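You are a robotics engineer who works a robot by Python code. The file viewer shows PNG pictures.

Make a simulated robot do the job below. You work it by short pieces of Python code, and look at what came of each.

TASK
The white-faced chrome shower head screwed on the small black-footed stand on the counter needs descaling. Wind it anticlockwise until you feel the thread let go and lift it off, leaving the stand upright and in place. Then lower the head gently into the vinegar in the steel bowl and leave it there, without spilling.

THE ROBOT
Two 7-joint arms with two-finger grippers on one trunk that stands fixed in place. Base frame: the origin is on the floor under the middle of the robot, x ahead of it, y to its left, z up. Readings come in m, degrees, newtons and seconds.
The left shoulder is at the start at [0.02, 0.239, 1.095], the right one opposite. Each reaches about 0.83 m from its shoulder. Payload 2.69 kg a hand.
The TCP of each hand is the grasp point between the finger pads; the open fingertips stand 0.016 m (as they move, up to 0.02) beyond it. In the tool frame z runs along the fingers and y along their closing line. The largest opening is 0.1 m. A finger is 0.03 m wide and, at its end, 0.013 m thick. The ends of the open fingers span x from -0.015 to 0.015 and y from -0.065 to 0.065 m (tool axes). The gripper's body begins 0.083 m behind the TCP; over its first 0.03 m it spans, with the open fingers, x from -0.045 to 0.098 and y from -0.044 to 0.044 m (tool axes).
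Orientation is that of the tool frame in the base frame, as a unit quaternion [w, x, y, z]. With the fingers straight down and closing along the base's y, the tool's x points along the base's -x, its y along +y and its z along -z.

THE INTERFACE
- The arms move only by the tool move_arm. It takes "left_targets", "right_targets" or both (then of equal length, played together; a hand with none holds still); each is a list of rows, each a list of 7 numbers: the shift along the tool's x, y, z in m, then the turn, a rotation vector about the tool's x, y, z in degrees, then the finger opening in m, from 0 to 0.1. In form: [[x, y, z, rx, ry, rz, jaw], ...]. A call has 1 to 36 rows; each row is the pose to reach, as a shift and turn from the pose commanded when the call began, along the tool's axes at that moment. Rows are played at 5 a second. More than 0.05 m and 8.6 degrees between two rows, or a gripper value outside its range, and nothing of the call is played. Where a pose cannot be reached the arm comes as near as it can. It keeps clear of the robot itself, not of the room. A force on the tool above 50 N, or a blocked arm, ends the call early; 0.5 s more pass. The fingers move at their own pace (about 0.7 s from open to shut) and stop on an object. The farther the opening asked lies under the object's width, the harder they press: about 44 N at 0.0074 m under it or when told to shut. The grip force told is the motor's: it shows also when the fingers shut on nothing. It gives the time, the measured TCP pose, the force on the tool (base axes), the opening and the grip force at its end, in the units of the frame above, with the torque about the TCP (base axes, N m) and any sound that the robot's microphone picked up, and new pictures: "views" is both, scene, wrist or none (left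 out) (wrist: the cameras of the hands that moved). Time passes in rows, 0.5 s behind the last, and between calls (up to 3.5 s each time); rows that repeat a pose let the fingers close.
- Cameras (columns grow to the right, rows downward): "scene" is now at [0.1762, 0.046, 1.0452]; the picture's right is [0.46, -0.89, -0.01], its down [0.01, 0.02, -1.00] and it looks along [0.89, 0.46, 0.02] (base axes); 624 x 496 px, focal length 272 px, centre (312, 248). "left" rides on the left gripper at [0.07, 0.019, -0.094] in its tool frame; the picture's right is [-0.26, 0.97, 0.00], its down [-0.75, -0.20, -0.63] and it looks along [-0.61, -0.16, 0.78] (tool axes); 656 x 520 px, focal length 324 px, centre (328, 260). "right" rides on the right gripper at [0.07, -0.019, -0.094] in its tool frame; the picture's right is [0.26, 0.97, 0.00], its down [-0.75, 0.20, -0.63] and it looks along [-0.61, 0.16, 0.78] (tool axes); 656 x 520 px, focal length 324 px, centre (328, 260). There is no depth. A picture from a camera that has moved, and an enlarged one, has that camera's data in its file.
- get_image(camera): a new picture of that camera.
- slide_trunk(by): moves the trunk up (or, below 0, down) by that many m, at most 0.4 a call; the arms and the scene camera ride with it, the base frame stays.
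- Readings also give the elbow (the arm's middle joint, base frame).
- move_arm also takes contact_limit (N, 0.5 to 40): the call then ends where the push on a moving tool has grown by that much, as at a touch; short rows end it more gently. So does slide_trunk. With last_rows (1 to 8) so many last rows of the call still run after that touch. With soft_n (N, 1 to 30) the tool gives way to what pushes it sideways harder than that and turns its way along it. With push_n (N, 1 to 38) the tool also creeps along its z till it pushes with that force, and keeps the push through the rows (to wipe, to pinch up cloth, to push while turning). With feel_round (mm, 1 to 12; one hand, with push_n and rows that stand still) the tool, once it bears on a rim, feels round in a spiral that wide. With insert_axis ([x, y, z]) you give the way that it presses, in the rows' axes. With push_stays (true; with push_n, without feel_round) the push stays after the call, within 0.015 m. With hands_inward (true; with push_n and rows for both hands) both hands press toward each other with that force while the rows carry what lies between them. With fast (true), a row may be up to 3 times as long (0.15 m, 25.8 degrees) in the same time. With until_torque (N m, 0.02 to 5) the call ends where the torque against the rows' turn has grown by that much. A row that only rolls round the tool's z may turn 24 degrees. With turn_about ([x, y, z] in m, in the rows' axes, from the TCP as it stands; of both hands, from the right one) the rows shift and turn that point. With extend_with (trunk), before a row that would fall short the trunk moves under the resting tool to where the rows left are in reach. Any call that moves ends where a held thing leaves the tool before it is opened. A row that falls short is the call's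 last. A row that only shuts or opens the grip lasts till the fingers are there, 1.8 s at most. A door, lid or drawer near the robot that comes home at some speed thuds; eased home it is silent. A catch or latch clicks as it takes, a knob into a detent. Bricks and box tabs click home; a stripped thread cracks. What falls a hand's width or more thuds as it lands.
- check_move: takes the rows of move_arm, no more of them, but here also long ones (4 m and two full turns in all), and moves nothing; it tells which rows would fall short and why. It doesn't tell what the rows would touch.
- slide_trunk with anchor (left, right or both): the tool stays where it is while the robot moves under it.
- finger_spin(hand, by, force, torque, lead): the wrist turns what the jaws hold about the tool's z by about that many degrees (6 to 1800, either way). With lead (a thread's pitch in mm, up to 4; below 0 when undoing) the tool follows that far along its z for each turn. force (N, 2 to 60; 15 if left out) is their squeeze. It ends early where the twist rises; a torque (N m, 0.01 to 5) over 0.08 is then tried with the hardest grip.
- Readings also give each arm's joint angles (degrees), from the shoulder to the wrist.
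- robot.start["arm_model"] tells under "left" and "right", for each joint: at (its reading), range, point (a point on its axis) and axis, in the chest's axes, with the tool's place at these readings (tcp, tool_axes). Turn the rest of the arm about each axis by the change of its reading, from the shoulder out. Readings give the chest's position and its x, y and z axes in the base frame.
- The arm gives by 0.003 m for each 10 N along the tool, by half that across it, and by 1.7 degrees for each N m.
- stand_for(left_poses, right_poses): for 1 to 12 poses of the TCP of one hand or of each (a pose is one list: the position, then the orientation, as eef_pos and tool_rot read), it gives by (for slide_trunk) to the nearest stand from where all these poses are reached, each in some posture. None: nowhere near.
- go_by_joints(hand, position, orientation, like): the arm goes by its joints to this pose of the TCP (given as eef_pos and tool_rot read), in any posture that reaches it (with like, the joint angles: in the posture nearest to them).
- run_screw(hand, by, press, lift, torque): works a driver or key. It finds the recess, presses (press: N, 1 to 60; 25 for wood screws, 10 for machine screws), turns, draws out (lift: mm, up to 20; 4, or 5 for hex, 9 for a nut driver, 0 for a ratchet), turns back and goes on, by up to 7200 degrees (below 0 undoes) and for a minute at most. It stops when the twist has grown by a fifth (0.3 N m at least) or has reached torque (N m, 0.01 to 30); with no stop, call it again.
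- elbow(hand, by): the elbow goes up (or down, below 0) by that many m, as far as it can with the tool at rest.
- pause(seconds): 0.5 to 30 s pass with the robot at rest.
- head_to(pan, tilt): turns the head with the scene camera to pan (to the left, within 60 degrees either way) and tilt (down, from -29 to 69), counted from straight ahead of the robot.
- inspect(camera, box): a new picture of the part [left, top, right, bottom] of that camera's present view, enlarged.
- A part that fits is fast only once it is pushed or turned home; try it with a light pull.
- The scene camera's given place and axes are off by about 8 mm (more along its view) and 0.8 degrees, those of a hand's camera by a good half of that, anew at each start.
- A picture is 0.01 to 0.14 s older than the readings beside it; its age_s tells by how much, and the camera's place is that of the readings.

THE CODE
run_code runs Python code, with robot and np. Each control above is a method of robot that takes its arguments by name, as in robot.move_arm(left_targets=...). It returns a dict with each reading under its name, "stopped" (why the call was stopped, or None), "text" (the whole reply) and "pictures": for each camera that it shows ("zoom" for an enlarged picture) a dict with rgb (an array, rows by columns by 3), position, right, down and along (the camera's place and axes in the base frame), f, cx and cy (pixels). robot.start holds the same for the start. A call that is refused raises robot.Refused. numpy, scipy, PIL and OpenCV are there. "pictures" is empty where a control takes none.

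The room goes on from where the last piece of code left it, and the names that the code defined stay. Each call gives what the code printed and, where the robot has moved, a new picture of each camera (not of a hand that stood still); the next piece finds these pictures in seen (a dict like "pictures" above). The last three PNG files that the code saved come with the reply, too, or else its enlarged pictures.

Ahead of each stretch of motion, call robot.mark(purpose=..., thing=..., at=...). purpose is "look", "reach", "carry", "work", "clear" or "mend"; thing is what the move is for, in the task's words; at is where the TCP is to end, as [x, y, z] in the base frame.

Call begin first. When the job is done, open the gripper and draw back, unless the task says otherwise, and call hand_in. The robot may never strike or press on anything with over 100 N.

Request:
begin()

```text
The code runs in /workdir/runs/start0.
t: 0.0
left_eef_pos: [0.3469, 0.3184, 1.2328]
left_tool_rot: [-0.008, -0.001, 1.0, -0.001]
left_wrist_force: [-0.2, 0.0, 0.0]
left_moment: [0.02, -0.02, 0.0]
left_gripper_width: 0.1
left_finger_force: 0.1
left_joint angles: [171.9, -20.3, -39.7, 92.9, 20.9, -93.8, -38.1]
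left_elbow: [0.0864, 0.1456, 1.3955]
right_eef_pos: [0.3637, -0.0316, 1.2923]
right_tool_rot: [0.0, 0.0, 1.0, -0.001]
right_wrist_force: [0.1, 0.4, 0.5]
right_moment: [0.03, -0.03, 0.02]
right_gripper_width: 0.1002
right_finger_force: 0.1
right_joint angles: [144.8, 8.6, 85.0, 64.0, 138.9, 114.4, -115.9]
right_elbow: [0.2082, -0.2553, 1.357]
trunk travel left (down, up): [-0.321, 0.369]
chest position: [0.0185, -0.0002, 1.0938]
chest axes: [[0.9999, -0.0002, -0.0172], [0.0002, 1.0, 0.0], [0.0172, 0.0, 0.9999]]
head pan, tilt: [27.6, -2.0]
at 0 s; pictures: scene, right, left
```

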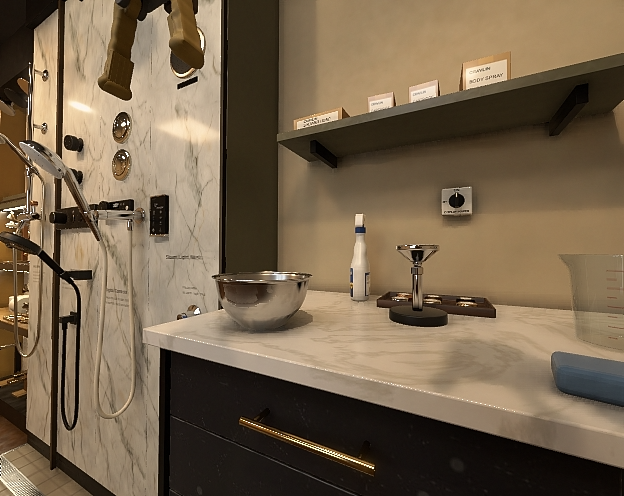

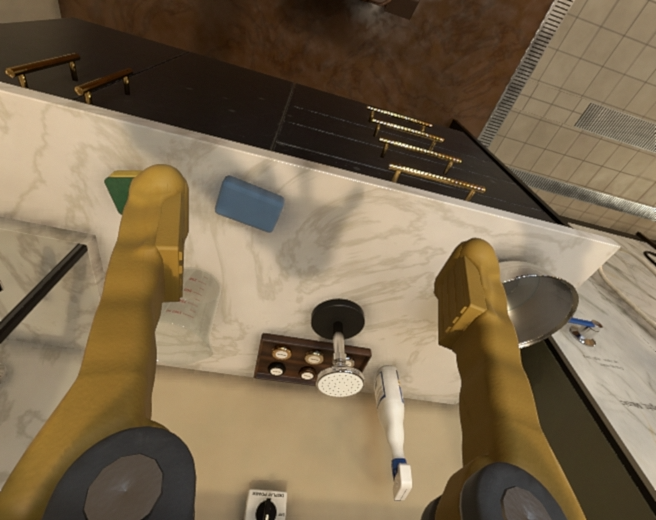

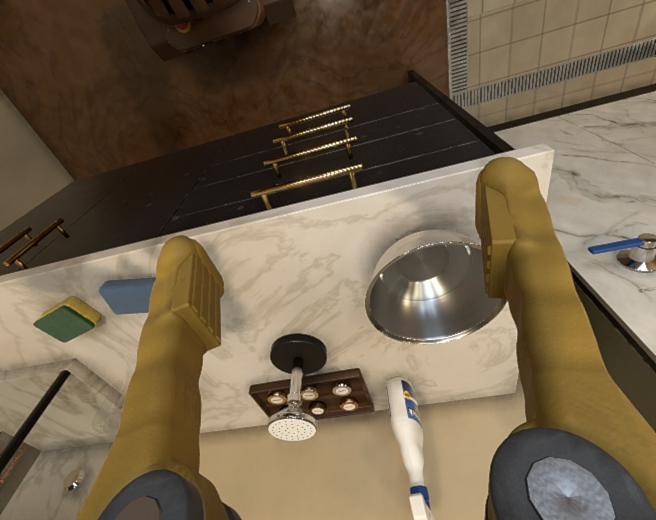

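```python
print(robot.start.keys())
for k,p in robot.start['pictures'].items():
    print(k,{a:(b if a!='rgb' else b.shape) for a,b in p.items()})
print(robot.start['arm_model'])
z1=robot.inspect(camera='scene',box=[365,230,475,340])
z2=robot.inspect(camera='right',box=[285,290,395,410])
z3=robot.inspect(camera='left',box=[240,325,360,450])
for z in (z1,z2,z3):
    print({a:(b if a!='rgb' else b.shape) for a,b in z['pictures']['zoom'].items()})
```

```text
dict_keys(['stopped', 'text', 't', 'left_eef_pos', 'left_tool_rot', 'left_wrist_force', 'left_moment', 'left_gripper_width', 'left_finger_force', 'left_joint angles', 'left_elbow', 'right_eef_pos', 'right_tool_rot', 'right_wrist_force', 'right_moment', 'right_gripper_width', 'right_finger_force', 'right_joint angles', 'right_elbow', 'trunk travel left (down, up)', 'chest position', 'chest axes', 'head pan, tilt', 'pictures', 'arm_model'])
scene {'position': array([0.1762, 0.046 , 1.0452]), 'right': array([ 0.4627, -0.8865, -0.0079]), 'down': array([ 0.0139,  0.0162, -0.9998]), 'along': array([0.8864, 0.4624, 0.0198]), 'f': 272.0, 'cx': 312.0, 'cy': 248.0, 'age_s': 0.032, 'rgb': (496, 624, 3)}
right {'position': array([ 0.2938, -0.0498,  1.3859]), 'right': array([-0.2572,  0.9664, -0.0026]), 'down': array([0.7506, 0.2015, 0.6293]), 'along': array([ 0.6087,  0.1599, -0.7771]), 'f': 323.6, 'cx': 328.0, 'cy': 260.0, 'age_s': 0.029, 'rgb': (520, 656, 3)}
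left {'position': array([0.277 , 0.3383, 1.3284]), 'right': array([ 0.2566,  0.9665, -0.0077]), 'down': array([ 0.762 , -0.1974,  0.6168]), 'along': array([ 0.5946, -0.1642, -0.7871]), 'f': 323.6, 'cx': 328.0, 'cy': 260.0, 'age_s': 0.016, 'rgb': (520, 656, 3)}
{'left': {'at': [171.92, -20.34, -39.67, 92.94, 20.89, -93.75, -38.08], 'range': [[-66.0, 170.0], [-23.0, 147.0], [-147.0, 147.0], [2.0, 144.0], [-164.0, 164.0], [-115.0, 115.0], [-172.0, 172.0]], 'point': [[0.0012, 0.1698, 0.0004], [0.0012, 0.2388, 0.0004], [0.0124, 0.2052, 0.0904], [0.0619, 0.1444, 0.3041], [0.1412, 0.1937, 0.3392], [0.2999, 0.3183, 0.3548], [0.3008, 0.3181, 0.2998]], 'axis': [[0.0, -1.0, 0.0], [-0.9923, 0.0, 0.1235], [-0.1158, 0.3477, -0.9304], [-0.6005, 0.7217, 0.3444], [-0.7842, -0.6156, -0.0773], [0.6167, -0.7871, 0.0119], [-0.0167, 0.002, 0.9999]], 'slides': [False, False, False, False, False, False, False], 'tcp': [0.3033, 0.3178, 0.1498], 'tool_axes': [[-0.9999, -0.0001, -0.0167], [0.0, 1.0, -0.002], [0.0167, -0.002, -0.9999]]}, 'right': {'at': [144.76, 8.57, 84.99, 63.99, 138.89, 114.41, -115.89], 'range': [[-66.0, 170.0], [-23.0, 147.0], [-147.0, 147.0], [2.0, 144.0], [-164.0, 164.0], [-115.0, 115.0], [-172.0, 172.0]], 'point': [[0.0012, -0.1698, 0.0004], [0.0012, -0.2388, 0.0004], [0.055, -0.2532, 0.0795], [0.1852, -0.2577, 0.2661], [0.2346, -0.1964, 0.3273], [0.3123, -0.0305, 0.4132], [0.3141, -0.0306, 0.3583]], 'axis': [[0.0, -1.0, 0.0], [0.8265, 0.0, -0.5629], [0.5566, -0.149, 0.8173], [-0.8161, 0.0863, 0.5715], [0.384, 0.8199, 0.4245], [-0.8989, 0.4371, -0.0312], [0.0336, -0.0023, -0.9994]], 'slides': [False, False, False, False, False, False, False], 'tcp': [0.3192, -0.0309, 0.2083], 'tool_axes': [[-0.9994, 0.0006, -0.0336], [0.0007, 1.0, -0.0023], [0.0336, -0.0023, -0.9994]]}}
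{'position': array([0.1762, 0.046 , 1.0452]), 'right': array([ 0.4627, -0.8865, -0.0079]), 'down': array([ 0.0139,  0.0162, -0.9998]), 'along': array([0.8864, 0.4624, 0.0198]), 'f': 1226.7, 'cx': -175.0, 'cy': 81.2, 'age_s': 0.032, 'rgb': (496, 624, 3)}
{'position': array([ 0.2938, -0.0498,  1.3859]), 'right': array([-0.2572,  0.9664, -0.0026]), 'down': array([0.7506, 0.2015, 0.6293]), 'along': array([ 0.6087,  0.1599, -0.7771]), 'f': 1402.2, 'cx': 276.0, 'cy': -130.0, 'age_s': 0.029, 'rgb': (520, 656, 3)}
{'position': array([0.277 , 0.3383, 1.3284]), 'right': array([ 0.2566,  0.9665, -0.0077]), 'down': array([ 0.762 , -0.1974,  0.6168]), 'along': array([ 0.5946, -0.1642, -0.7871]), 'f': 1346.1, 'cx': 444.5, 'cy': -270.4, 'age_s': 0.016, 'rgb': (520, 656, 3)}
at 0 s; pictures: 002_zoom.png, 003_zoom.png, 004_zoom.png
```

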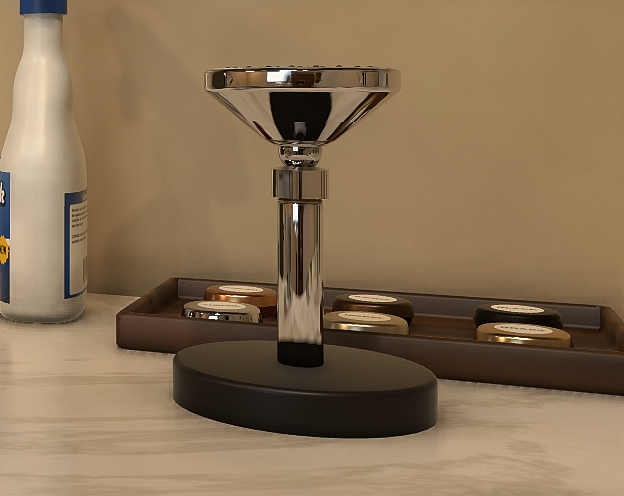

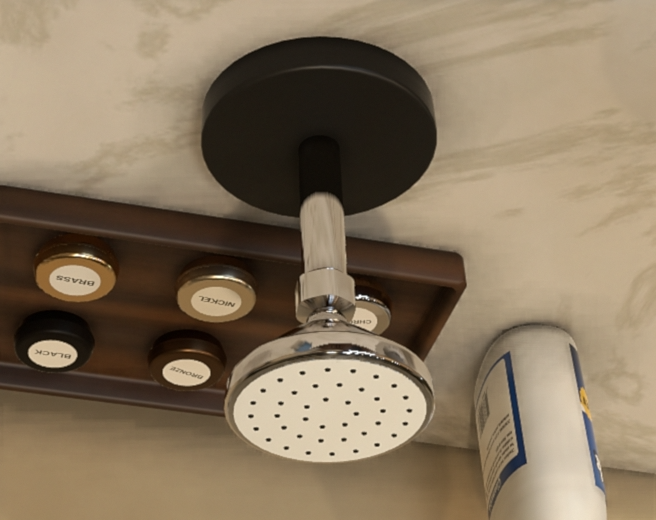

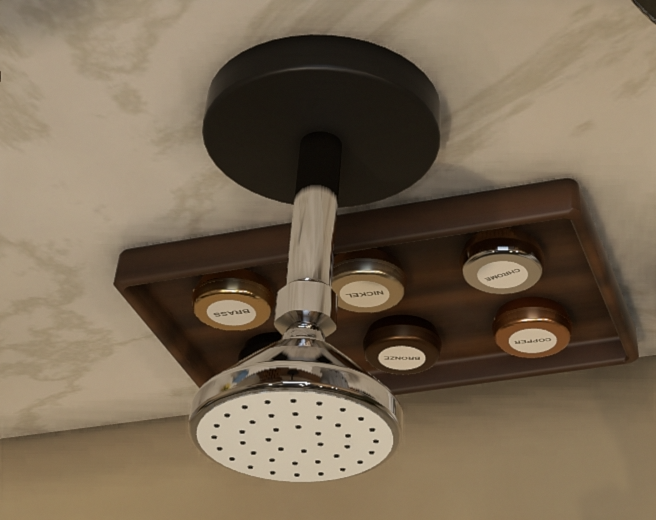

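```python
from scipy.spatial.transform import Rotation as Rot
from scipy.optimize import least_squares
import cv2
from PIL import Image
def ray(p,u,v):
    d=np.array(p['along'])+np.array(p['right'])*(u-p['cx'])/p['f']+np.array(p['down'])*(v-p['cy'])/p['f']
    return np.array(p['position']),d/np.linalg.norm(d)
def tri(*obs):
    A=np.zeros((3,3));b=np.zeros(3);rs=[]
    for p,u,v in obs:
        o,d=ray(p,u,v);M=np.eye(3)-np.outer(d,d);A+=M;b+=M@o;rs.append((o,M))
    X=np.linalg.solve(A,b)
    return X.round(4),[round(float(np.linalg.norm(M@(X-o))),4) for o,M in rs]
def onz(p,u,v,z):
    o,d=ray(p,u,v);return o+d*(z-o[2])/d[2]
def proj(p,X):
    Y=np.array(X)-p['position'];w=Y@p['along']
    return np.stack([p['cx']+p['f']*(Y@p['right'])/w,p['cy']+p['f']*(Y@p['down'])/w],-1)
S0=robot.start['pictures']['scene'];R0=robot.start['pictures']['right'];L0=robot.start['pictures']['left']
Zs,Zr,Zl=[z['pictures']['zoom'] for z in (z1,z2,z3)]
print('face',tri((Zr,331,411),(Zl,295,437)),tri((Zr,331,411),(Zl,295,437),(Zs,302,69)))
print('foot top',tri((Zr,320,141),(Zl,321,138)),tri((Zr,320,141),(Zl,321,138),(Zs,301,363)))
print('nut',tri((Zr,325,294),(Zl,305,308),(Zs,301,184)))
zb1=robot.inspect(camera='scene',box=[200,240,330,345])['pictures']['zoom']
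zb2=robot.inspect(camera='left',box=[355,210,535,355])['pictures']['zoom']
zb3=robot.inspect(camera='right',box=[470,240,610,355])['pictures']['zoom']
```

```text
face (array([0.8397, 0.1195, 1.0585]), [0.0009, 0.0009]) (array([0.8371, 0.1194, 1.0605]), [0.0015, 0.0014, 0.0014])
foot top (array([0.8407, 0.1182, 0.9063]), [0.0009, 0.0009]) (array([0.8348, 0.1195, 0.9121]), [0.0034, 0.0014, 0.0026])
nut (array([0.8363, 0.1191, 1.0024]), [0.0024, 0.001, 0.0016])
at 0 s; pictures: 005_zoom.png, 006_zoom.png, 007_zoom.png
```

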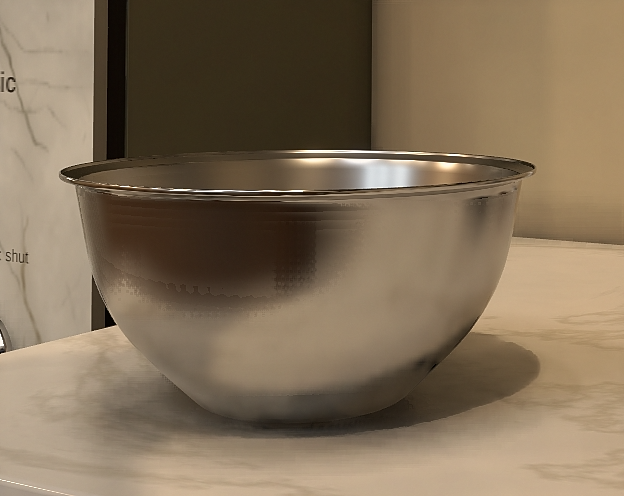

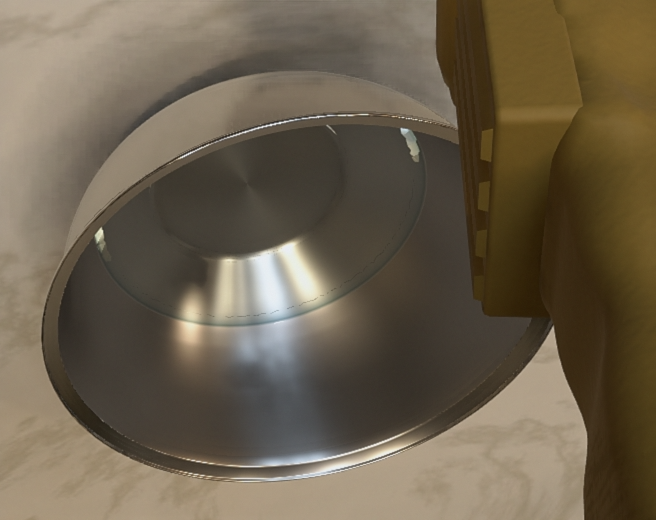

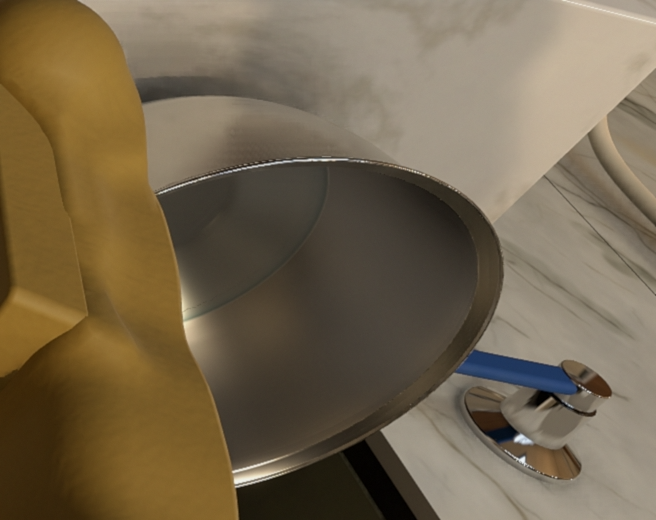

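```python
def circ(c,r,n=720):
    t=np.linspace(0,2*np.pi,n);return np.array(c)+np.stack([r*np.cos(t),r*np.sin(t),0*t],1)
def fitc(obs,x0,fix=None):
    def res(x):
        out=[]
        for p,pts in obs:
            C=proj(p,circ(x[:3],x[3],3000))
            for q in pts: out.append(np.min(np.linalg.norm(C-q,axis=1))/p['f']*1000)
        if fix:
            for i,v in fix.items(): out.append((x[i]-v)*1e5)
        return out
    s=least_squares(res,x0,diff_step=1e-4,x_scale=0.01);return s.x.round(4),np.round(s.fun,1)
rimS=[(59,175),(536,167),(300,150),(300,196)]
rimL=[(41,335),(60,405),(130,457),(260,483),(400,452),(500,385),(550,325),(350,112),(220,138),(120,192),(60,265)]
rimR=[(320,157),(420,172),(480,210),(503,270),(470,355),(380,430),(240,487),(160,191)]
print('rim',fitc([(zb1,rimS),(zb2,rimL),(zb3,rimR)],[0.68,0.43,0.98,0.11]))
print('rim hand',fitc([(zb2,rimL),(zb3,rimR)],[0.68,0.43,0.98,0.11]))
# head face
fR=[(234,415),(427,405),(331,360),(331,461)]
fL=[(196,432),(393,440),(295,390),(295,482)]
print('white face',fitc([(Zr,fR),(Zl,fL)],[0.838,0.119,1.06,0.04]))
print('head outer',fitc([(Zr,[(225,412),(436,402),(331,463)]),(Zl,[(189,430),(402,436),(295,483)]),(Zs,[(205,71),(401,70)])],[0.838,0.119,1.06,0.04]))
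print('foot',fitc([(Zr,[(202,143),(437,140),(320,67),(290,216)]),(Zl,[(203,133),(440,140),(320,68),(350,206)])],[0.838,0.119,0.91,0.06]))
print('foot all',fitc([(Zr,[(202,143),(437,140),(320,67),(290,216)]),(Zl,[(203,133),(440,140),(320,68),(350,206)]),(Zs,[(173,360),(438,380),(330,394),(260,340)])],[0.838,0.119,0.91,0.06]))
print('counter corner',tri((S0,143,329),(L0,554,150),(R0,620,246)))
# heights along stand axis from scene zoom
def hat(p,u,v,xy):
    o,d=ray(p,u,v);t=((np.array(xy)-o[:2])@d[:2])/(d[:2]@d[:2]);return (o+d*t).round(4)
for n,(u,v) in dict(topL=(205,70),topR=(401,70),bandL=(205,89),bandR=(401,90),coneL=(275,143),coneR=(325,143),ballL=(279,155),ballR=(322,155),nutTL=(272,169),nutTR=(329,169),nutBL=(272,197),pipeL=(278,250),pipeR=(323,250),pipeB=(278,361),ft=(173,360),fb=(173,397)).items():
    print(n,hat(Zs,u,v,(0.838,0.119)))
zz=robot.inspect(camera='scene',box=[265,30,624,200])
```

```text
rim (array([0.6385, 0.3985, 0.9956, 0.1011]), array([12.5,  2.8,  8. ,  3.3,  2.9,  0.4,  1.5,  1.4,  1.8,  0.9,  6.1,
        5.3,  1.6,  1. ,  2.4,  2.4,  1.2,  5.6,  9.3,  7.3,  5.9,  3. ,
        3.8]))
rim hand (array([0.6474, 0.4019, 0.9869, 0.1046]), array([0.9, 2.4, 0.2, 1.4, 0.5, 2.1, 1.4, 1.9, 0.2, 0.7, 1.3, 0.2, 0.1,
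       0.1, 0.3, 0.1, 1.4, 1.4, 2.6]))
white face (array([0.8398, 0.1194, 1.059 , 0.0424]), array([0.1, 0.1, 0.5, 2.2, 0.1, 0.7, 0.6, 1.7]))
head outer (array([0.8381, 0.1199, 1.0597, 0.046 ]), array([1.9, 0.9, 3.4, 1.7, 1.3, 0.1, 2.7, 1.1]))
foot (array([0.8424, 0.1184, 0.9078, 0.0612]), array([0.1, 0. , 0.3, 1.3, 0.7, 0.9, 0.9, 0.2]))
foot all (array([0.838 , 0.1199, 0.9121, 0.0613]), array([3.2, 4.6, 0.3, 2.1, 0.7, 0.4, 0.3, 1.8, 4.1, 1.2, 0.2, 2. ]))
counter corner (array([0.5006, 0.585 , 0.8952]), [0.0064, 0.0031, 0.0092])
topL [0.8296 0.1651 1.062 ]
topR [0.8399 0.0737 1.0604]
bandL [0.8296 0.1652 1.0522]
bandR [0.8399 0.0738 1.0506]
coneL [0.8363 0.1322 1.0243]
coneR [0.839  0.1088 1.0244]
ballL [0.8365 0.1304 1.0182]
ballR [0.8388 0.1103 1.0183]
nutTL [0.836  0.1338 1.0111]
nutTR [0.8391 0.1071 1.0114]
nutBL [0.836  0.134  0.9968]
pipeL [0.8364 0.1316 0.97  ]
pipeR [0.8388 0.1105 0.9707]
pipeB [0.8363 0.1323 0.9138]
ft [0.8247 0.1823 0.912 ]
fb [0.8246 0.1826 0.8929]
at 0 s; pictures: 008_zoom.png
```

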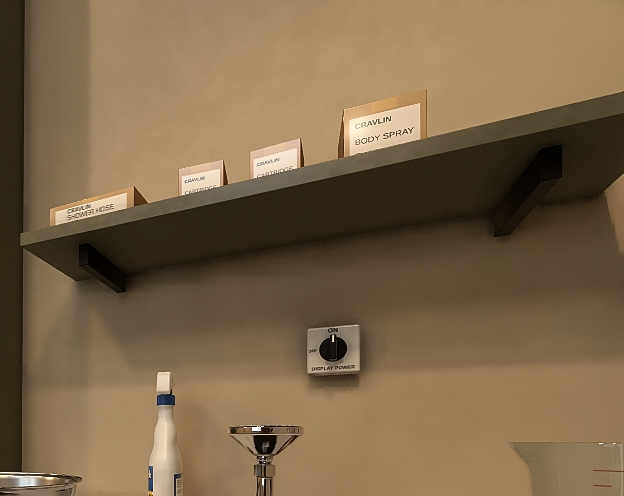

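```python
def Q(R):
    x,y,z,w=Rot.from_matrix(R).as_quat();return [float(w),float(x),float(y),float(z)]
def RM(q): return Rot.from_quat([q[1],q[2],q[3],q[0]]).as_matrix()
def frame(z,y):
    z=np.array(z,float);z/=np.linalg.norm(z);y=np.array(y,float);y=y-z*(y@z);y/=np.linalg.norm(y);return np.stack([np.cross(y,z),y,z],1)
print('switch',tri((S0,457,201),(R0,266,510)))
print('back edge',onz(R0,200,369,0.892),onz(R0,430,401,0.892),onz(L0,230,429,0.892),onz(L0,470,398,0.892))
print('front edge',onz(R0,200,132,0.892),onz(R0,500,212,0.892),onz(L0,100,252,0.892),onz(L0,400,181,0.892))
down=frame([0,0,-1],[0,1,0])
for h in ('left','right'):
    for n,p,R in (('top',[0.838,0.119,1.055],down),('side nut',[0.838,0.119,1.0],frame([1,-0.14 if h=='left' else 0.42,0],[0,-1,0])),('side pipe',[0.838,0.119,0.95],frame([1,-0.14 if h=='left' else 0.42,-0.1],[0,-1,0])),('bowl',[0.645,0.40,0.95],down)):
        try:
            r=robot.stand_for(**{h+'_poses':[p+Q(R)]});print(h,n,r['text'])
        except Exception as e: print(h,n,e)
```

```text
switch (array([1.0948, 0.035 , 1.1981]), [0.0005, 0.0005])
back edge [ 1.13718849 -0.18506167  0.892     ] [1.131823   0.49174513 0.892     ] [ 1.13994822 -0.18992324  0.892     ] [1.13099365 0.48369804 0.892     ]
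front edge [ 0.49306535 -0.19535137  0.892     ] [0.49811552 0.31484796 0.892     ] [ 0.49328707 -0.12184803  0.892     ] [0.49332825 0.38430694 0.892     ]
left top by: None
left side nut by: None
left side pipe by: None
left bowl by: None
right top by: None
right side nut by: None
right side pipe by: None
right bowl by: None
at 0 s; pictures: scene
```

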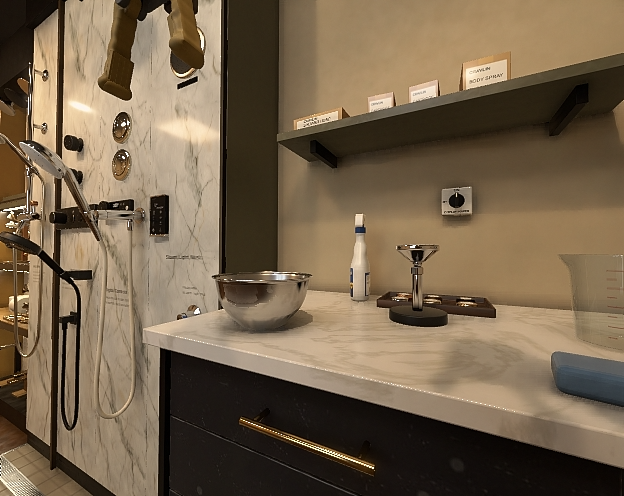

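```python
import time
AM=robot.start['arm_model']
def fk(h,q,chest=None,axes=None,full=False):
    m=AM[h];R=np.eye(3);t=np.zeros(3);pts=[]
    for i in range(7):
        p=np.array(m['point'][i]);a=np.array(m['axis'][i]);a=a/np.linalg.norm(a)
        pts.append(R@p+t)
        Ri=Rot.from_rotvec(a*np.radians(q[i]-m['at'][i])).as_matrix()
        t=t+R@(p-Ri@p);R=R@Ri
    P=R@np.array(m['tcp'])+t;T=R@np.array(m['tool_axes']).T
    c=np.array(robot.start['chest position'] if chest is None else chest);A=np.array(robot.start['chest axes'] if axes is None else axes).T
    if full: return c+A@P,A@T,[c+A@p for p in pts]
    return c+A@P,A@T
for h in ('left','right'):
    P,T,pts=fk(h,AM[h]['at'],full=True);print(h,P,robot.start[h+'_eef_pos']);print(T.round(3));print(np.round(pts,3))
t0=time.time()
for x in (0.6,0.7,0.75,0.78,0.8,0.82,0.84,0.86):
    out=[]
    for y,zd in ((0.239,[1,0,0]),(0.119,[1,-0.14,0])):
        r=robot.stand_for(left_poses=[[x,y,1.0]+Q(frame(zd,[0,-1,0]))]);out.append(r['text'])
    print(x,out,time.time()-t0)
for x in (0.5,0.55,0.6,0.62,0.64,0.66):
    print(x,robot.stand_for(left_poses=[[x,0.239,1.0]+Q(down)])['text'])
```

```text
left [0.32440979 0.31753934 1.23836826] [0.3469, 0.3184, 1.2328]
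[[-1.     0.    -0.001]
 [ 0.     1.    -0.002]
 [ 0.    -0.002 -1.   ]]
[[0.02  0.17  1.094]
 [0.02  0.239 1.094]
 [0.032 0.205 1.184]
 [0.086 0.144 1.397]
 [0.166 0.193 1.431]
 [0.325 0.318 1.443]
 [0.324 0.318 1.388]]
right [ 0.34124466 -0.03116384  1.29658893] [0.3637, -0.0316, 1.2923]
[[-1.     0.001  0.016]
 [ 0.001  1.    -0.002]
 [-0.016 -0.002 -1.   ]]
[[ 0.02  -0.17   1.094]
 [ 0.02  -0.239  1.094]
 [ 0.075 -0.253  1.172]
 [ 0.208 -0.258  1.357]
 [ 0.259 -0.197  1.417]
 [ 0.338 -0.031  1.502]
 [ 0.339 -0.031  1.447]]
0.6 ['by: 0.0', 'by: 0.0'] 0.23405122756958008
0.7 ['by: 0.0', 'by: 0.0'] 0.49124765396118164
0.75 ['by: -0.1', 'by: -0.1'] 0.7178733348846436
0.78 ['by: -0.1', 'by: -0.1'] 0.9430286884307861
0.8 ['by: -0.1', 'by: -0.1'] 1.1699273586273193
0.82 ['by: None', 'by: None'] 1.3893964290618896
0.84 ['by: None', 'by: None'] 1.6106531620025635
0.86 ['by: None', 'by: None'] 1.8421072959899902
0.5 by: 0.0
0.55 by: 0.1
0.6 by: 0.1
0.62 by: None
0.64 by: None
0.66 by: None
at 0 s; pictures: scene
```

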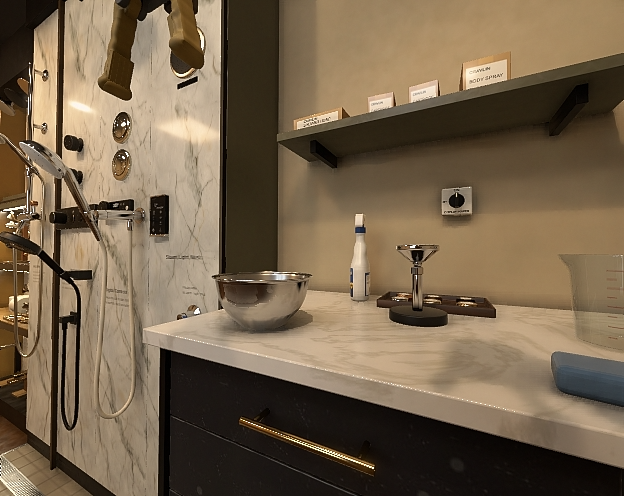

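```python
cur={h:(np.array(robot.start[h+'_eef_pos']),RM(robot.start[h+'_tool_rot'])) for h in ('left','right')}
def row(h,P,R,jaw,base=None):
    p0,R0_=cur[h] if base is None else base
    return [float(v) for v in list(R0_.T@(np.array(P)-p0))+list(Rot.from_matrix(R0_.T@R).as_rotvec(degrees=True))+[jaw]]
for P,R in (([0.838,0.119,1.0],frame([1,-0.14,0],[0,1,0])),([0.80,0.119,1.0],frame([1,-0.14,0],[0,1,0])),([0.838,0.119,1.055],down),([0.645,0.40,0.96],down)):
    r=robot.check_move(left_targets=[row('left',P,R,0.1)]);print(P,r['text'],'\n')
r=robot.check_move(right_targets=[row('right',[0.838,0.119,0.96],frame([1,0.43,0],[0,1,0]),0.1)]);print(r['text'])
print(robot.start['text'])
print([m for m in dir(robot) if not m.startswith('_')])
```

```text
[0.838, 0.119, 1.0] left hand would fall short: row 1 (row 1: the arm is stretched; short by 0.003 m and 0.0 degrees; the last pose is in reach with the trunk moved by -0.05 m; with extend_with the robot looks for a place from which the rows are in reach) 

[0.8, 0.119, 1.0] every row is in reach 

[0.838, 0.119, 1.055] left hand would fall short: row 1 (row 1: the arm is stretched; short by 0.282 m and 0.0 degrees; no clear posture reaches the last pose from here; with extend_with the robot looks for a place from which the rows are in reach) 

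[0.645, 0.4, 0.96] left hand would fall short: row 1 (row 1: the arm is stretched; short by 0.034 m and 0.0 degrees; no clear posture reaches the last pose from here; it does with the tool turned by [21.0, -21.0, 0.0] degrees about the base axes; with extend_with the robot looks for a place from which the rows are in reach) 

right hand would fall short: row 1 (row 1: the arm is stretched; short by 0.086 m and 13.0 degrees; no clear posture reaches the last pose from here; with extend_with the robot looks for a place from which the rows are in reach)
t: 0.0
left_eef_pos: [0.3469, 0.3184, 1.2328]
left_tool_rot: [-0.008, -0.001, 1.0, -0.001]
left_wrist_force: [-0.2, 0.0, 0.0]
left_moment: [0.02, -0.02, 0.0]
left_gripper_width: 0.1
left_finger_force: 0.1
left_joint angles: [171.9, -20.3, -39.7, 92.9, 20.9, -93.8, -38.1]
left_elbow: [0.0864, 0.1456, 1.3955]
right_eef_pos: [0.3637, -0.0316, 1.2923]
right_tool_rot: [0.0, 0.0, 1.0, -0.001]
right_wrist_force: [0.1, 0.4, 0.5]
right_moment: [0.03, -0.03, 0.02]
right_gripper_width: 0.1002
right_finger_force: 0.1
right_joint angles: [144.8, 8.6, 85.0, 64.0, 138.9, 114.4, -115.9]
right_elbow: [0.2082, -0.2553, 1.357]
trunk travel left (down, up): [-0.321, 0.369]
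chest position: [0.0185, -0.0002, 1.0938]
chest axes: [[0.9999, -0.0002, -0.0172], [0.0002, 1.0, 0.0], [0.0172, 0.0, 0.9999]]
head pan, tilt: [27.6, -2.0]
['Refused', 'start']
at 0 s; pictures: scene
```

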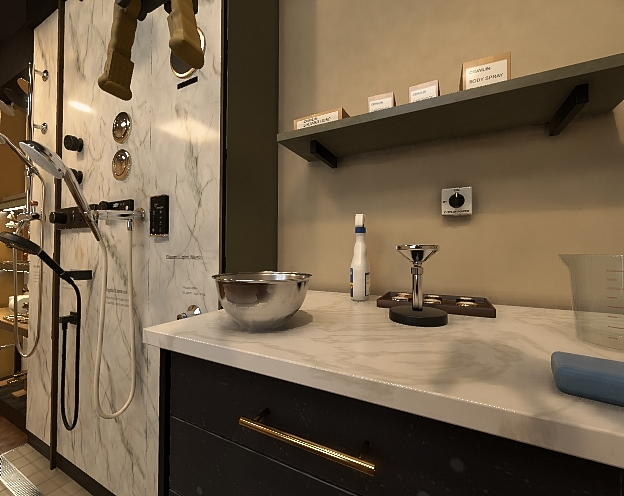

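```python
def side(yaw,pitch=0,camup=True):
    a,b=np.radians([yaw,pitch]);z=[np.cos(a)*np.cos(b),np.sin(a)*np.cos(b),-np.sin(b)]
    y=np.array([np.sin(a),-np.cos(a),0])*(1 if camup else -1)
    return frame(z,y)
AX=np.array([0.838,0.119])
for z in (1.07,1.05):
  for back in (0,0.006):
    res=[]
    for yaw in range(-40,28,4):
        R=side(yaw,0,False);P=np.array([*AX,z])-back*R[:,2]
        r=robot.check_move(left_targets=[row('left',[0.75,0.13,z],side(-8,0,False),0.1),row('left',P,R,0.1)])['text']
        import re
        m=re.search(r'short by ([\d.]+) m and ([\d.]+)',r)
        res.append((yaw,'ok' if 'every' in r else m.groups()))
    print(z,back,res)
liq=[(95,235),(120,287),(170,315),(240,326),(330,303),(400,245),(427,180),(415,130)]
liqR=[(329,170),(320,215),(280,268),(230,302),(186,320)]
print('liq',fitc([(zb2,liq),(zb3,liqR)],[0.647,0.402,0.93,0.075]))
print('liq',fitc([(zb2,liq),(zb3,liqR)],[0.647,0.402,0.93,0.075],fix={0:0.6474,1:0.4019}))
bot=[(152,187),(165,232),(215,258),(290,243),(335,200),(343,160)]
print('bot',fitc([(zb2,bot)],[0.647,0.402,0.9,0.05],fix={0:0.6474,1:0.4019}), onz(zb2,247,184,0.895))
```

```text
1.07 0 [(-40, ('0.04', '16.0')), (-36, ('0.03', '11.0')), (-32, ('0.03', '9.0')), (-28, ('0.024', '6.0')), (-24, ('0.016', '3.0')), (-20, ('0.008', '1.0')), (-16, ('0.004', '0.0')), (-12, 'ok'), (-8, 'ok'), (-4, 'ok'), (0, 'ok'), (4, 'ok'), (8, ('0.005', '1.0')), (12, ('0.009', '2.0')), (16, ('0.016', '4.0')), (20, ('0.018', '5.0')), (24, ('0.021', '8.0'))]
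1.07 0.006 [(-40, ('0.038', '16.0')), (-36, ('0.03', '11.0')), (-32, ('0.027', '9.0')), (-28, ('0.016', '4.0')), (-24, ('0.013', '3.0')), (-20, ('0.006', '1.0')), (-16, 'ok'), (-12, 'ok'), (-8, 'ok'), (-4, 'ok'), (0, 'ok'), (4, 'ok'), (8, 'ok'), (12, ('0.005', '1.0')), (16, ('0.011', '3.0')), (20, ('0.015', '5.0')), (24, ('0.019', '7.0'))]
1.05 0 [(-40, ('0.04', '16.0')), (-36, ('0.038', '13.0')), (-32, ('0.029', '9.0')), (-28, ('0.024', '6.0')), (-24, ('0.016', '3.0')), (-20, ('0.008', '1.0')), (-16, ('0.004', '0.0')), (-12, 'ok'), (-8, 'ok'), (-4, 'ok'), (0, 'ok'), (4, 'ok'), (8, ('0.006', '1.0')), (12, ('0.01', '2.0')), (16, ('0.016', '4.0')), (20, ('0.019', '6.0')), (24, ('0.023', '9.0'))]
1.05 0.006 [(-40, ('0.038', '16.0')), (-36, ('0.028', '11.0')), (-32, ('0.027', '9.0')), (-28, ('0.015', '4.0')), (-24, ('0.006', '1.0')), (-20, ('0.006', '1.0')), (-16, 'ok'), (-12, 'ok'), (-8, 'ok'), (-4, 'ok'), (0, 'ok'), (4, 'ok'), (8, 'ok'), (12, ('0.006', '1.0')), (16, ('0.011', '3.0')), (20, ('0.017', '5.0')), (24, ('0.02', '7.0'))]
liq (array([0.6479, 0.4033, 0.9135, 0.0755]), array([0.9, 1. , 0.5, 0.9, 0.6, 1.3, 0.2, 0.6, 0. , 0.2, 0.4, 0.1, 0.7]))
liq (array([0.6474, 0.4019, 0.9143, 0.0756]), array([ 3.7,  1.4,  2.2,  0. ,  0.6,  0.3,  2.1,  2.7,  0.5,  0.3,  0.8,
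        0.3,  0.6, -0.1,  0.2]))
bot (array([0.6474, 0.4019, 0.8975, 0.0447]), array([0.2, 0.3, 1. , 0.4, 0.8, 0.7, 0. , 0. ])) [0.64744995 0.40275586 0.895     ]
at 0 s; pictures: scene
```

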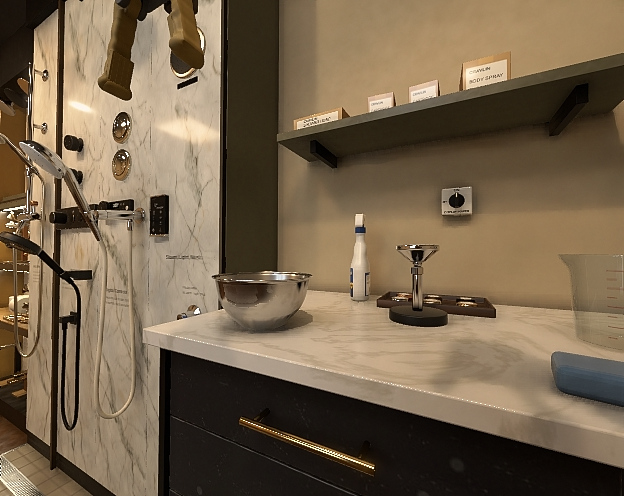

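```python
Rfix=Rot.from_rotvec([0,0.0175,0]).as_matrix()
def fk2(h,q,dz=0,full=False):
    A=np.array(robot.start['chest axes']);c=np.array(robot.start['chest position'])+A[2]*dz
    P,T,pts=fk(h,q,chest=c,full=True)
    if full: return Rfix@P,Rfix@T,[Rfix@p for p in pts]
    return Rfix@P,Rfix@T
def ik(h,P,R,q0,dz=0,w=None):
    lo,hi=np.array(AM[h]['range']).T
    w=np.ones(7)*1e-5 if w is None else np.array(w)
    def res(q):
        p,T=fk2(h,q,dz);return np.r_[p-P,0.2*Rot.from_matrix(T.T@R).as_rotvec(),w*(q-q0)]
    s=least_squares(res,np.clip(q0,lo+1e-3,hi-1e-3),bounds=(lo,hi));return s.x,np.linalg.norm(s.fun[:6])
print(fk2('left',AM['left']['at'])[0],fk2('right',AM['right']['at'])[0])
Rg=side(-8,4,False)
for d in (0.0,0.06,0.13):
  for q0 in ([90,10,90,40,0,0,-90],[90,10,90,40,0,0,90]):
    P=np.array([0.838,0.119,1.0+d*0.3])-d*Rg[:,2]
    q,e=ik('left',P,Rg,np.array(q0,float),-0.06,w=[1e-6,1e-6,1e-6,1e-6,1e-4,1e-6,1e-6]);print(d,q.round(1),round(e,4))
```

```text
[0.34603045 0.31753934 1.23250176] [ 0.36388156 -0.03116384  1.29041892]
0.0 [  73.8    1.2  147.    37.8    1.5   21.9 -149.7] 0.0
0.0 [107.  -13.5 -13.5  37.8   0.   17.4  16.7] 0.0
0.06 [  63.9    9.6  147.    68.6    2.7   39.8 -148.9] 0.0
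0.06 [124.5 -12.5  -3.3  68.6   0.   31.4   9.7] 0.0
0.13 [  58.8   16.5  147.    91.1    4.5   54.3 -146.8] 0.0
0.13 [138.5 -10.4   1.8  91.1  -0.   40.2   6.5] 0.0
at 0 s; pictures: none, as the robot has not moved
```

```python
for d in (0.0,0.06,0.13):
    P=np.array([0.838,0.119,1.0+d*0.3])-d*Rg[:,2]
    q,e=ik('left',P,Rg,np.array([90,10,90,40,0,0,-90],float),-0.06,w=[1e-6,1e-6,1e-3,1e-6,1e-6,1e-6,1e-6]);print(d,P,q.round(1),round(e,4))
qpre=q;Ppre=P
q0=np.array(AM['left']['at'])
for s in np.linspace(0,1,11):
    P,T,pts=fk2('left',q0+(qpre-q0)*s,-0.06,True);print(round(s,1),P.round(3),T[:,2].round(2),'cam',(P+T@[0.098,0,-0.1]).round(3),'elbow',pts[3].round(3))
```

```text
0.0 [0.838 0.119 1.   ] [ 89.1   9.5  90.   37.8   6.2  20.4 -96.1] 0.0
0.06 [0.77872865 0.12733004 1.02218539] [ 91.3  24.1  90.   68.6   7.2  36.7 -95.7] 0.0
0.13 [0.70957874 0.13704843 1.04806834] [ 94.5  34.6  90.   91.1   9.9  48.9 -96.1] 0.0
0.0 [0.344 0.318 1.173] [-0.02 -0.   -1.  ] cam [0.248 0.318 1.274] elbow [0.108 0.144 1.335]
0.1 [0.419 0.297 1.092] [-0.02  0.01 -1.  ] cam [0.327 0.324 1.194] elbow [0.153 0.169 1.328]
0.2 [0.476 0.251 1.012] [ 0.03 -0.05 -1.  ] cam [0.391 0.309 1.107] elbow [0.196 0.193 1.312]
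0.3 [0.514 0.184 0.944] [ 0.09 -0.17 -0.98] cam [0.438 0.271 1.023] elbow [0.234 0.217 1.29 ]
0.4 [0.538 0.108 0.9  ] [ 0.17 -0.35 -0.92] cam [0.47  0.217 0.955] elbow [0.266 0.242 1.262]
0.5 [0.556 0.035 0.888] [ 0.27 -0.53 -0.81] cam [0.492 0.157 0.91 ] elbow [0.293 0.266 1.23 ]
0.6 [ 0.578 -0.019  0.905] [ 0.4  -0.66 -0.64] cam [0.511 0.103 0.893] elbow [0.313 0.291 1.195]
0.7 [ 0.607 -0.041  0.942] [ 0.56 -0.7  -0.44] cam [0.533 0.069 0.899] elbow [0.325 0.317 1.158]
0.8 [ 0.645 -0.021  0.987] [ 0.74 -0.62 -0.25] cam [0.559 0.065 0.918] elbow [0.33  0.343 1.121]
0.9 [0.683 0.04  1.026] [ 0.9  -0.43 -0.12] cam [0.585 0.093 0.941] elbow [0.328 0.37  1.085]
1.0 [0.71  0.137 1.048] [ 0.99 -0.14 -0.07] cam [0.604 0.152 0.957] elbow [0.318 0.397 1.051]
at 0 s; pictures: none, as the robot has not moved
```

```python
from scipy.spatial.transform import Slerp
last={}
jawc={'left':0.1,'right':0.1}
def meas(h,r=None):
    r=r or last['r'];return np.array(r[h+'_eef_pos']),RM(r[h+'_tool_rot'])
def ypr(R):
    z=R[:,2];return np.degrees([np.arctan2(z[1],z[0]),-np.arcsin(z[2]),np.arcsin(R[2,1])]).round(2)
def rep(r,h='left'):
    P,R=meas(h,r)
    print('t',r['t'],'stop',r['stopped'],'P',P,'ypr',ypr(R),'F',r[h+'_wrist_force'],'M',r[h+'_moment'],'w',r[h+'_gripper_width'],'ff',r[h+'_finger_force'],'q',r[h+'_joint angles'],'chest',r['chest position'])
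    for l in r['text'].split('\n'):
        if not re.match(r'(t:|left_|right_|trunk travel|chest|head pan)',l): print('   >',l)
def ease(s): return s*s*(3-2*s)
def line(P0,R0_,P1,R1,j0,j1,n):
    sl=Slerp([0,1],Rot.from_matrix([R0_,R1]));out=[]
    for i in range(1,n+1):
        s=ease(i/n);out.append((np.array(P0)+(np.array(P1)-P0)*s,sl(s).as_matrix(),j0+(j1-j0)*s))
    return out
def chk(h,poses): return robot.check_move(**{h+'_targets':[row(h,*p) for p in poses]})['text']
def play(h,poses,quiet=False,**kw):
    r=robot.move_arm(**{h+'_targets':[row(h,*p) for p in poses]},**kw);last['r']=r
    if r['stopped']: cur[h]=meas(h,r)
    else: cur[h]=(np.array(poses[-1][0]),poses[-1][1])
    jawc[h]=poses[-1][2]
    if not quiet: rep(r,h)
    return r
Ppre=np.array([0.838,0.119,1.025])-0.11*Rg[:,2]
robot.mark(purpose='reach',thing='shower head',at=[0.832,0.12,1.002])
r=robot.slide_trunk(by=-0.06);last['r']=r;rep(r);print(r['chest axes'])
for h in cur: cur[h]=meas(h,r)
path=line(*cur['left'],Ppre,Rg,0.1,0.05,17)
c=chk('left',path);print(c)
if 'every' in c: play('left',path)
```

```text
t 1.4 stop None P [0.3461 0.3174 1.1717] ypr [-1.7429e+02  8.8850e+01 -1.1000e-01] F [0.0, 0.3, -0.1] M [-0.01, 0.02, 0.01] w 0.1 ff 0.0 q [171.7, -20.3, -39.7, 92.9, 21.0, -93.7, -38.1] chest [0.0159, -0.001, 1.0347]
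[[0.9999, -0.0002, -0.0172], [0.0002, 1.0, 0.0001], [0.0172, -0.0001, 0.9999]]
every row is in reach
t 6.0 stop None P [0.7268 0.1351 1.0373] ypr [-8.19  3.91  0.13] F [-0.2, 0.4, 0.8] M [0.0, 0.0, 0.01] w 0.0506 ff 0.1 q [124.6, 18.3, 38.3, 86.4, 6.6, 41.3, -45.7] chest [0.0159, -0.0009, 1.0349]
   > left joints allow a turn about the tool's z of: [110.0, -320.0]
at 6 s; pictures: scene, right, left
```

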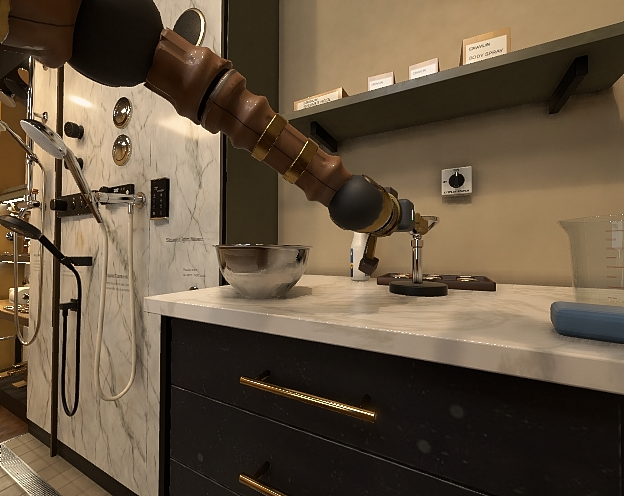

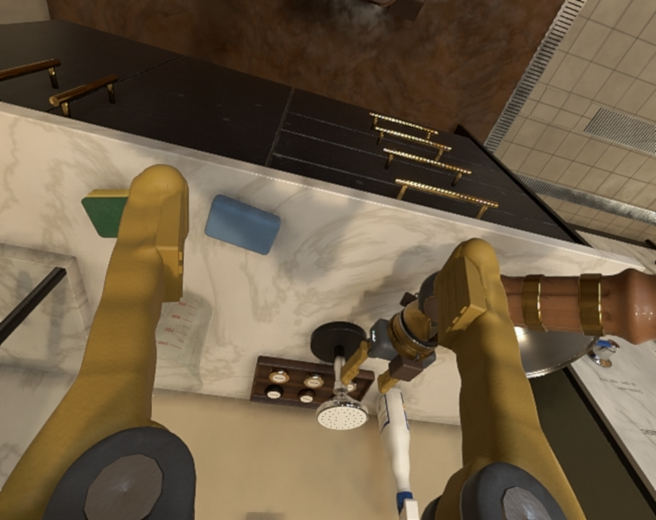

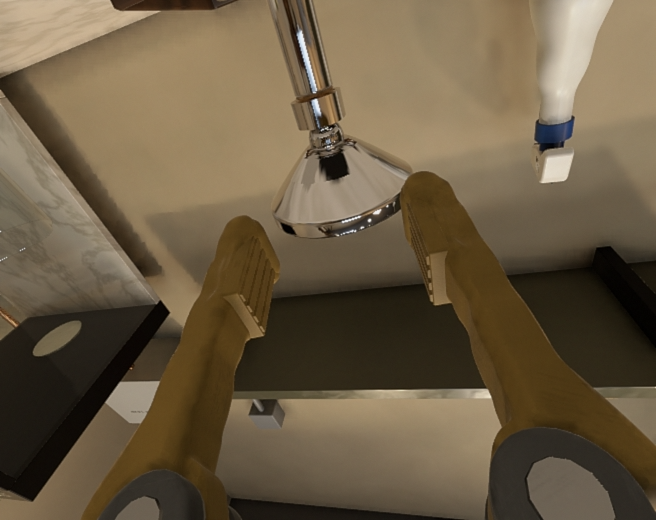

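```python
S1,R1,L1=seen['scene'],seen['right'],seen['left']
a1=robot.inspect(camera='left',box=[240,70,440,245])['pictures']['zoom']
a2=robot.inspect(camera='scene',box=[320,170,480,305])['pictures']['zoom']
a3=robot.inspect(camera='right',box=[295,305,445,440])['pictures']['zoom']
```

```text
at 6 s; pictures: 120_zoom.png, 121_zoom.png, 122_zoom.png
```

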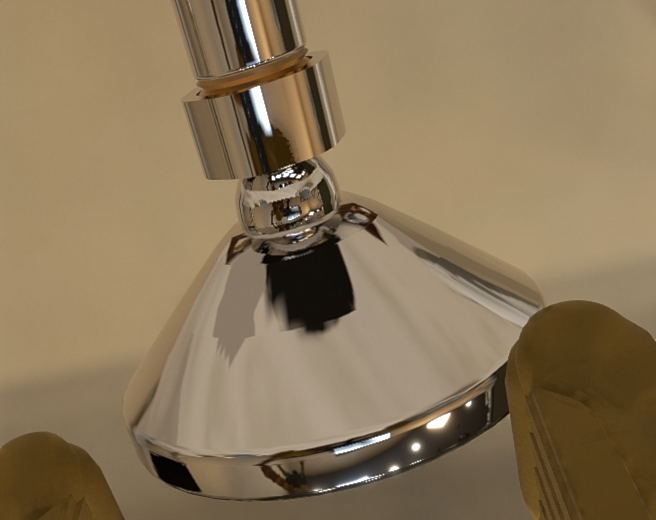

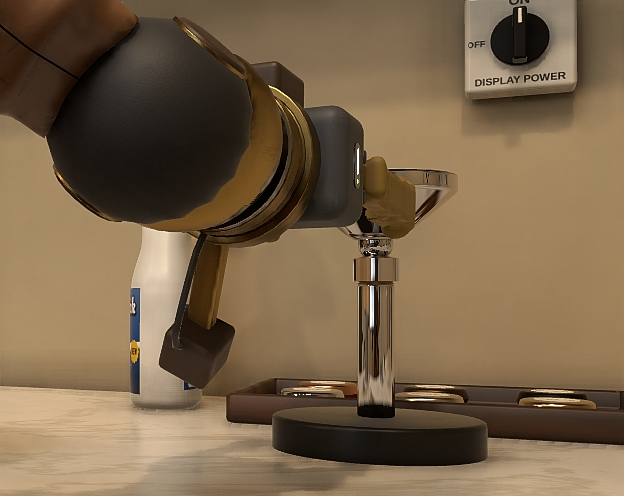

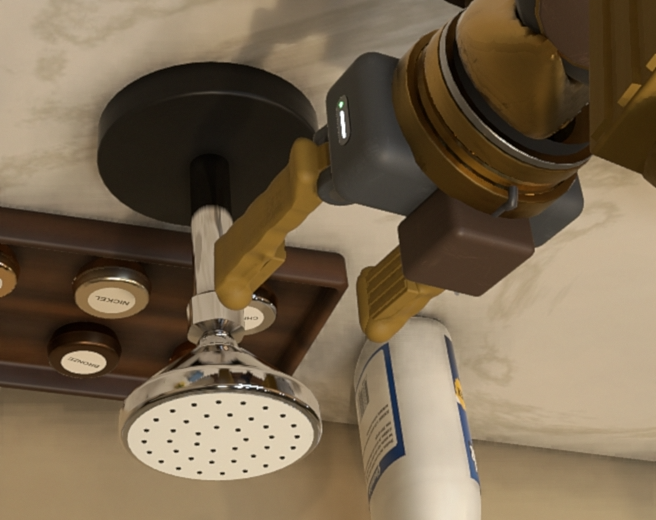

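```python
print('nut mid',tri((a1,265,116),(a2,376,269),(a3,215,317)),tri((a1,265,116),(Zl,305,308),(Zr,325,294),(a3,215,317)),tri((a1,265,116),(Zl,305,308)))
rim_top=[(160,482),(200,495),(260,500),(330,493),(400,476),(460,451),(505,418)]
print('rim top',fitc([(a1,rim_top),(Zl,[(189,430),(402,436),(295,483)]),(a3,[(118,430),(323,425),(221,480)])],[0.838,0.119,1.06,0.045]))
for n,(u,v) in dict(nb=(254,75),nt=(276,157),nbl=(182,99),nbr=(327,52)).items(): print(n,hat(a1,u,v,(0.838,0.119)))
print('cam low',hat(a2,200,389,(0.62,0.16)))
def npose(yaw,z=1.002,back=0.006,pitch=4,ax=None):
    R=side(yaw,pitch,False);a=AX if ax is None else ax
    return np.array([a[0],a[1],z])-back*R[:,2],R
for back in (0.0,0.004,0.008):
  for sg in (1,-1):
    ps=line(*cur['left'],*npose(-8,back=back),0.05,0.05,6)+[(*npose(-8+sg*i,back=back),0.05) for i in range(1,29)]
    print(back,sg,chk('left',ps)[:330])
```

```text
nut mid (array([0.8344, 0.1188, 1.0062]), [0.0026, 0.0008, 0.0034]) (array([0.8348, 0.1187, 1.0043]), [0.004, 0.0022, 0.0029, 0.0024]) (array([0.8297, 0.1225, 1.0066]), [0.0002, 0.0002])
rim top (array([0.8299, 0.1219, 1.0655, 0.0467]), array([0.9, 2. , 1.7, 0.4, 2.2, 3.7, 0.9, 6.3, 1.6, 4.6, 9.9, 7.7, 6.7]))
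nb [0.8383 0.1202 1.0004]
nt [0.8383 0.1203 1.0162]
nbl [0.8339 0.1058 1.0005]
nbr [0.8406 0.135  1.0002]
cam low [0.6172 0.1701 0.9477]
0.0 1 left hand would fall short: row 21, 22, 23, 24, 25, 26, 27, 28, 29, 30, 31, 32, 33, 34 (row 21: the arm is stretched; short by 0.002 m and 3.0 degrees; no clear posture reaches the last pose from here; with extend_with the robot looks for a place from which the rows are in reach)
0.0 -1 left hand would fall short: row 22, 23, 24, 25, 26, 27, 28, 29, 30, 31, 32, 33, 34 (row 22: the arm is stretched; short by 0.003 m and 3.0 degrees; no clear posture reaches the last pose from here; with extend_with the robot looks for a place from which the rows are in reach)
0.004 1 left hand would fall short: row 23, 24, 25, 26, 27, 28, 29, 30, 31, 32, 33, 34 (row 23: the arm is stretched; short by 0.004 m and 2.0 degrees; no clear posture reaches the last pose from here; with extend_with the robot looks for a place from which the rows are in reach)
0.004 -1 left hand would fall short: row 24, 25, 26, 27, 28, 29, 30, 31, 32, 33, 34 (row 24: the arm is stretched; short by 0.003 m and 2.0 degrees; no clear posture reaches the last pose from here; with extend_with the robot looks for a place from which the rows are in reach)
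0.008 1 left hand would fall short: row 25, 27, 28, 29, 30, 31, 32, 33, 34 (row 25: the arm is stretched; short by 0.003 m and 1.0 degrees; no clear posture reaches the last pose from here; with extend_with the robot looks for a place from which the rows are in reach)
0.008 -1 left hand would fall short: row 27, 28, 29, 30, 31, 32, 33, 34 (row 27: the arm is stretched; short by 0.003 m and 3.0 degrees; no clear posture reaches the last pose from here; with extend_with the robot looks for a place from which the rows are in reach)
at 6 s; pictures: scene
```

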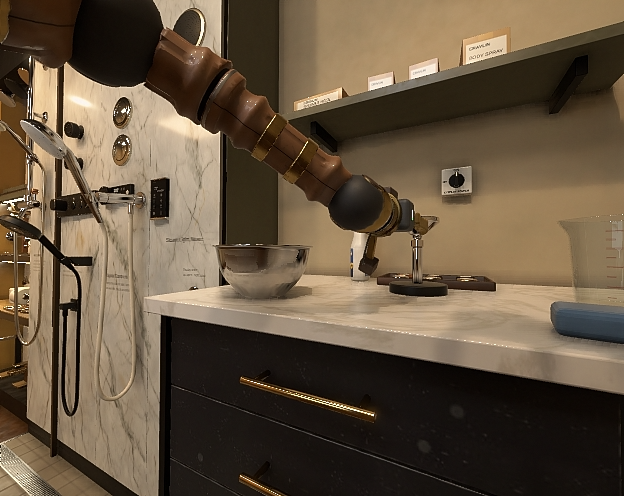

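```python
e=last['r']['left_elbow'];print(e)
r=robot.elbow(hand='left',by=round(1.06-e[2],3));last['r']=r;rep(r);print(r['left_elbow'])
AX=np.array([0.836,0.120])
def sweep(y0,y1,b0,b1,z0,z1,j0,j1,n):
    out=[]
    for i in range(1,n+1):
        s=ease(i/n);out.append((*npose(y0+(y1-y0)*s,z=z0+(z1-z0)*s,back=b0+(b1-b0)*s),j0+(j1-j0)*s))
    return out
path=sweep(-8,-23,0.108,0.006,1.025,1.003,0.05,0.044,10)
c=chk('left',path);print(c)
if 'every' in c and np.linalg.norm(meas('left')[0]-cur['left'][0])<0.006: play('left',path)
print(cur['left'][0])
```

```text
[0.2912, 0.3211, 1.1935]
t 7.7 stop None P [0.7266 0.1346 1.0373] ypr [-8.03  4.07  0.12] F [0.5, -0.5, -0.6] M [0.01, -0.01, -0.02] w 0.0506 ff 0.1 q [94.0, 32.5, 88.6, 86.4, 8.4, 46.1, -94.6] chest [0.016, -0.0009, 1.0343]
[0.3082, 0.3856, 1.0543]
every row is in reach
t 10.0 stop None P [0.8272 0.1226 1.006 ] ypr [-23.51   3.78  -0.12] F [-0.2, -0.1, 0.4] M [0.01, 0.01, 0.0] w 0.0447 ff 0.1 q [92.2, 15.3, 82.0, 39.1, 12.1, -0.1, -95.3] chest [0.0161, -0.001, 1.0344]
   > left joints allow a turn about the tool's z of: [120.0, -290.0]
[0.83049042 0.12233868 1.00341854]
at 10 s; pictures: scene, left
```

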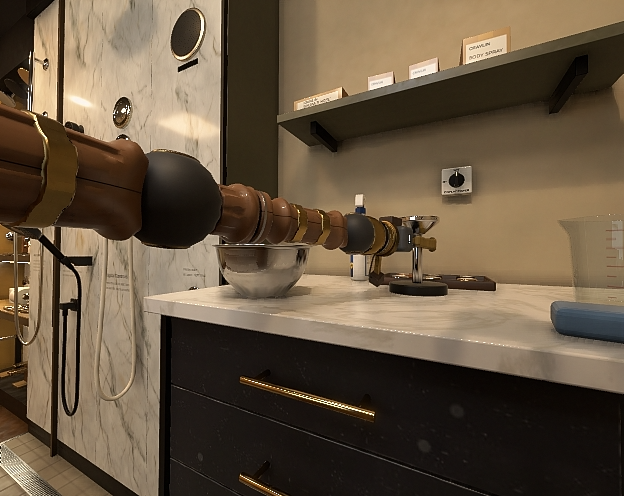

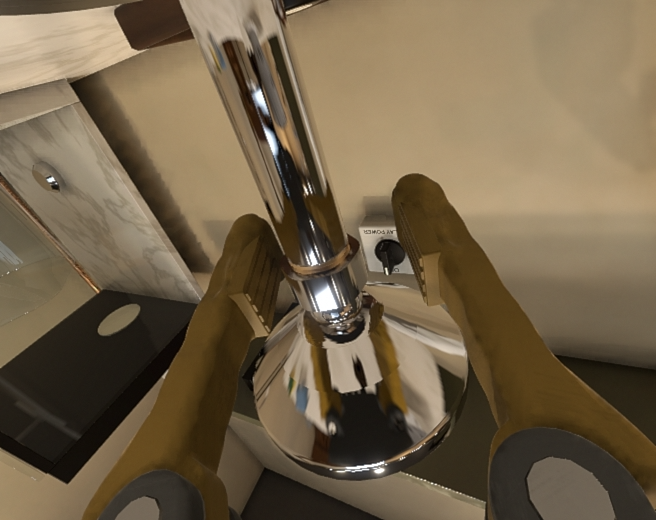

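```python
L2=seen['left'];S2=seen['scene']
b1=robot.inspect(camera='left',box=[200,150,480,372])['pictures']['zoom']
b2=robot.inspect(camera='scene',box=[366,210,476,300])['pictures']['zoom']
b3=robot.inspect(camera='right',box=[295,315,415,435])['pictures']['zoom']
P,R=meas('left')
print(proj(L2,P),proj(b1,P))
for y in (-1,1): print(proj(L2,P+R@[0,y*(0.0223+0.006),0.018]))
print(robot.get_image(camera='left')['text'])
```

```text
[322.28558336 255.99949618] [286.51632764 248.330464  ]
[259.42935243 243.5339931 ]
[391.06079969 213.7827972 ]
taken
at 10 s; pictures: 134_zoom.png, 135_zoom.png, 136_zoom.png
```

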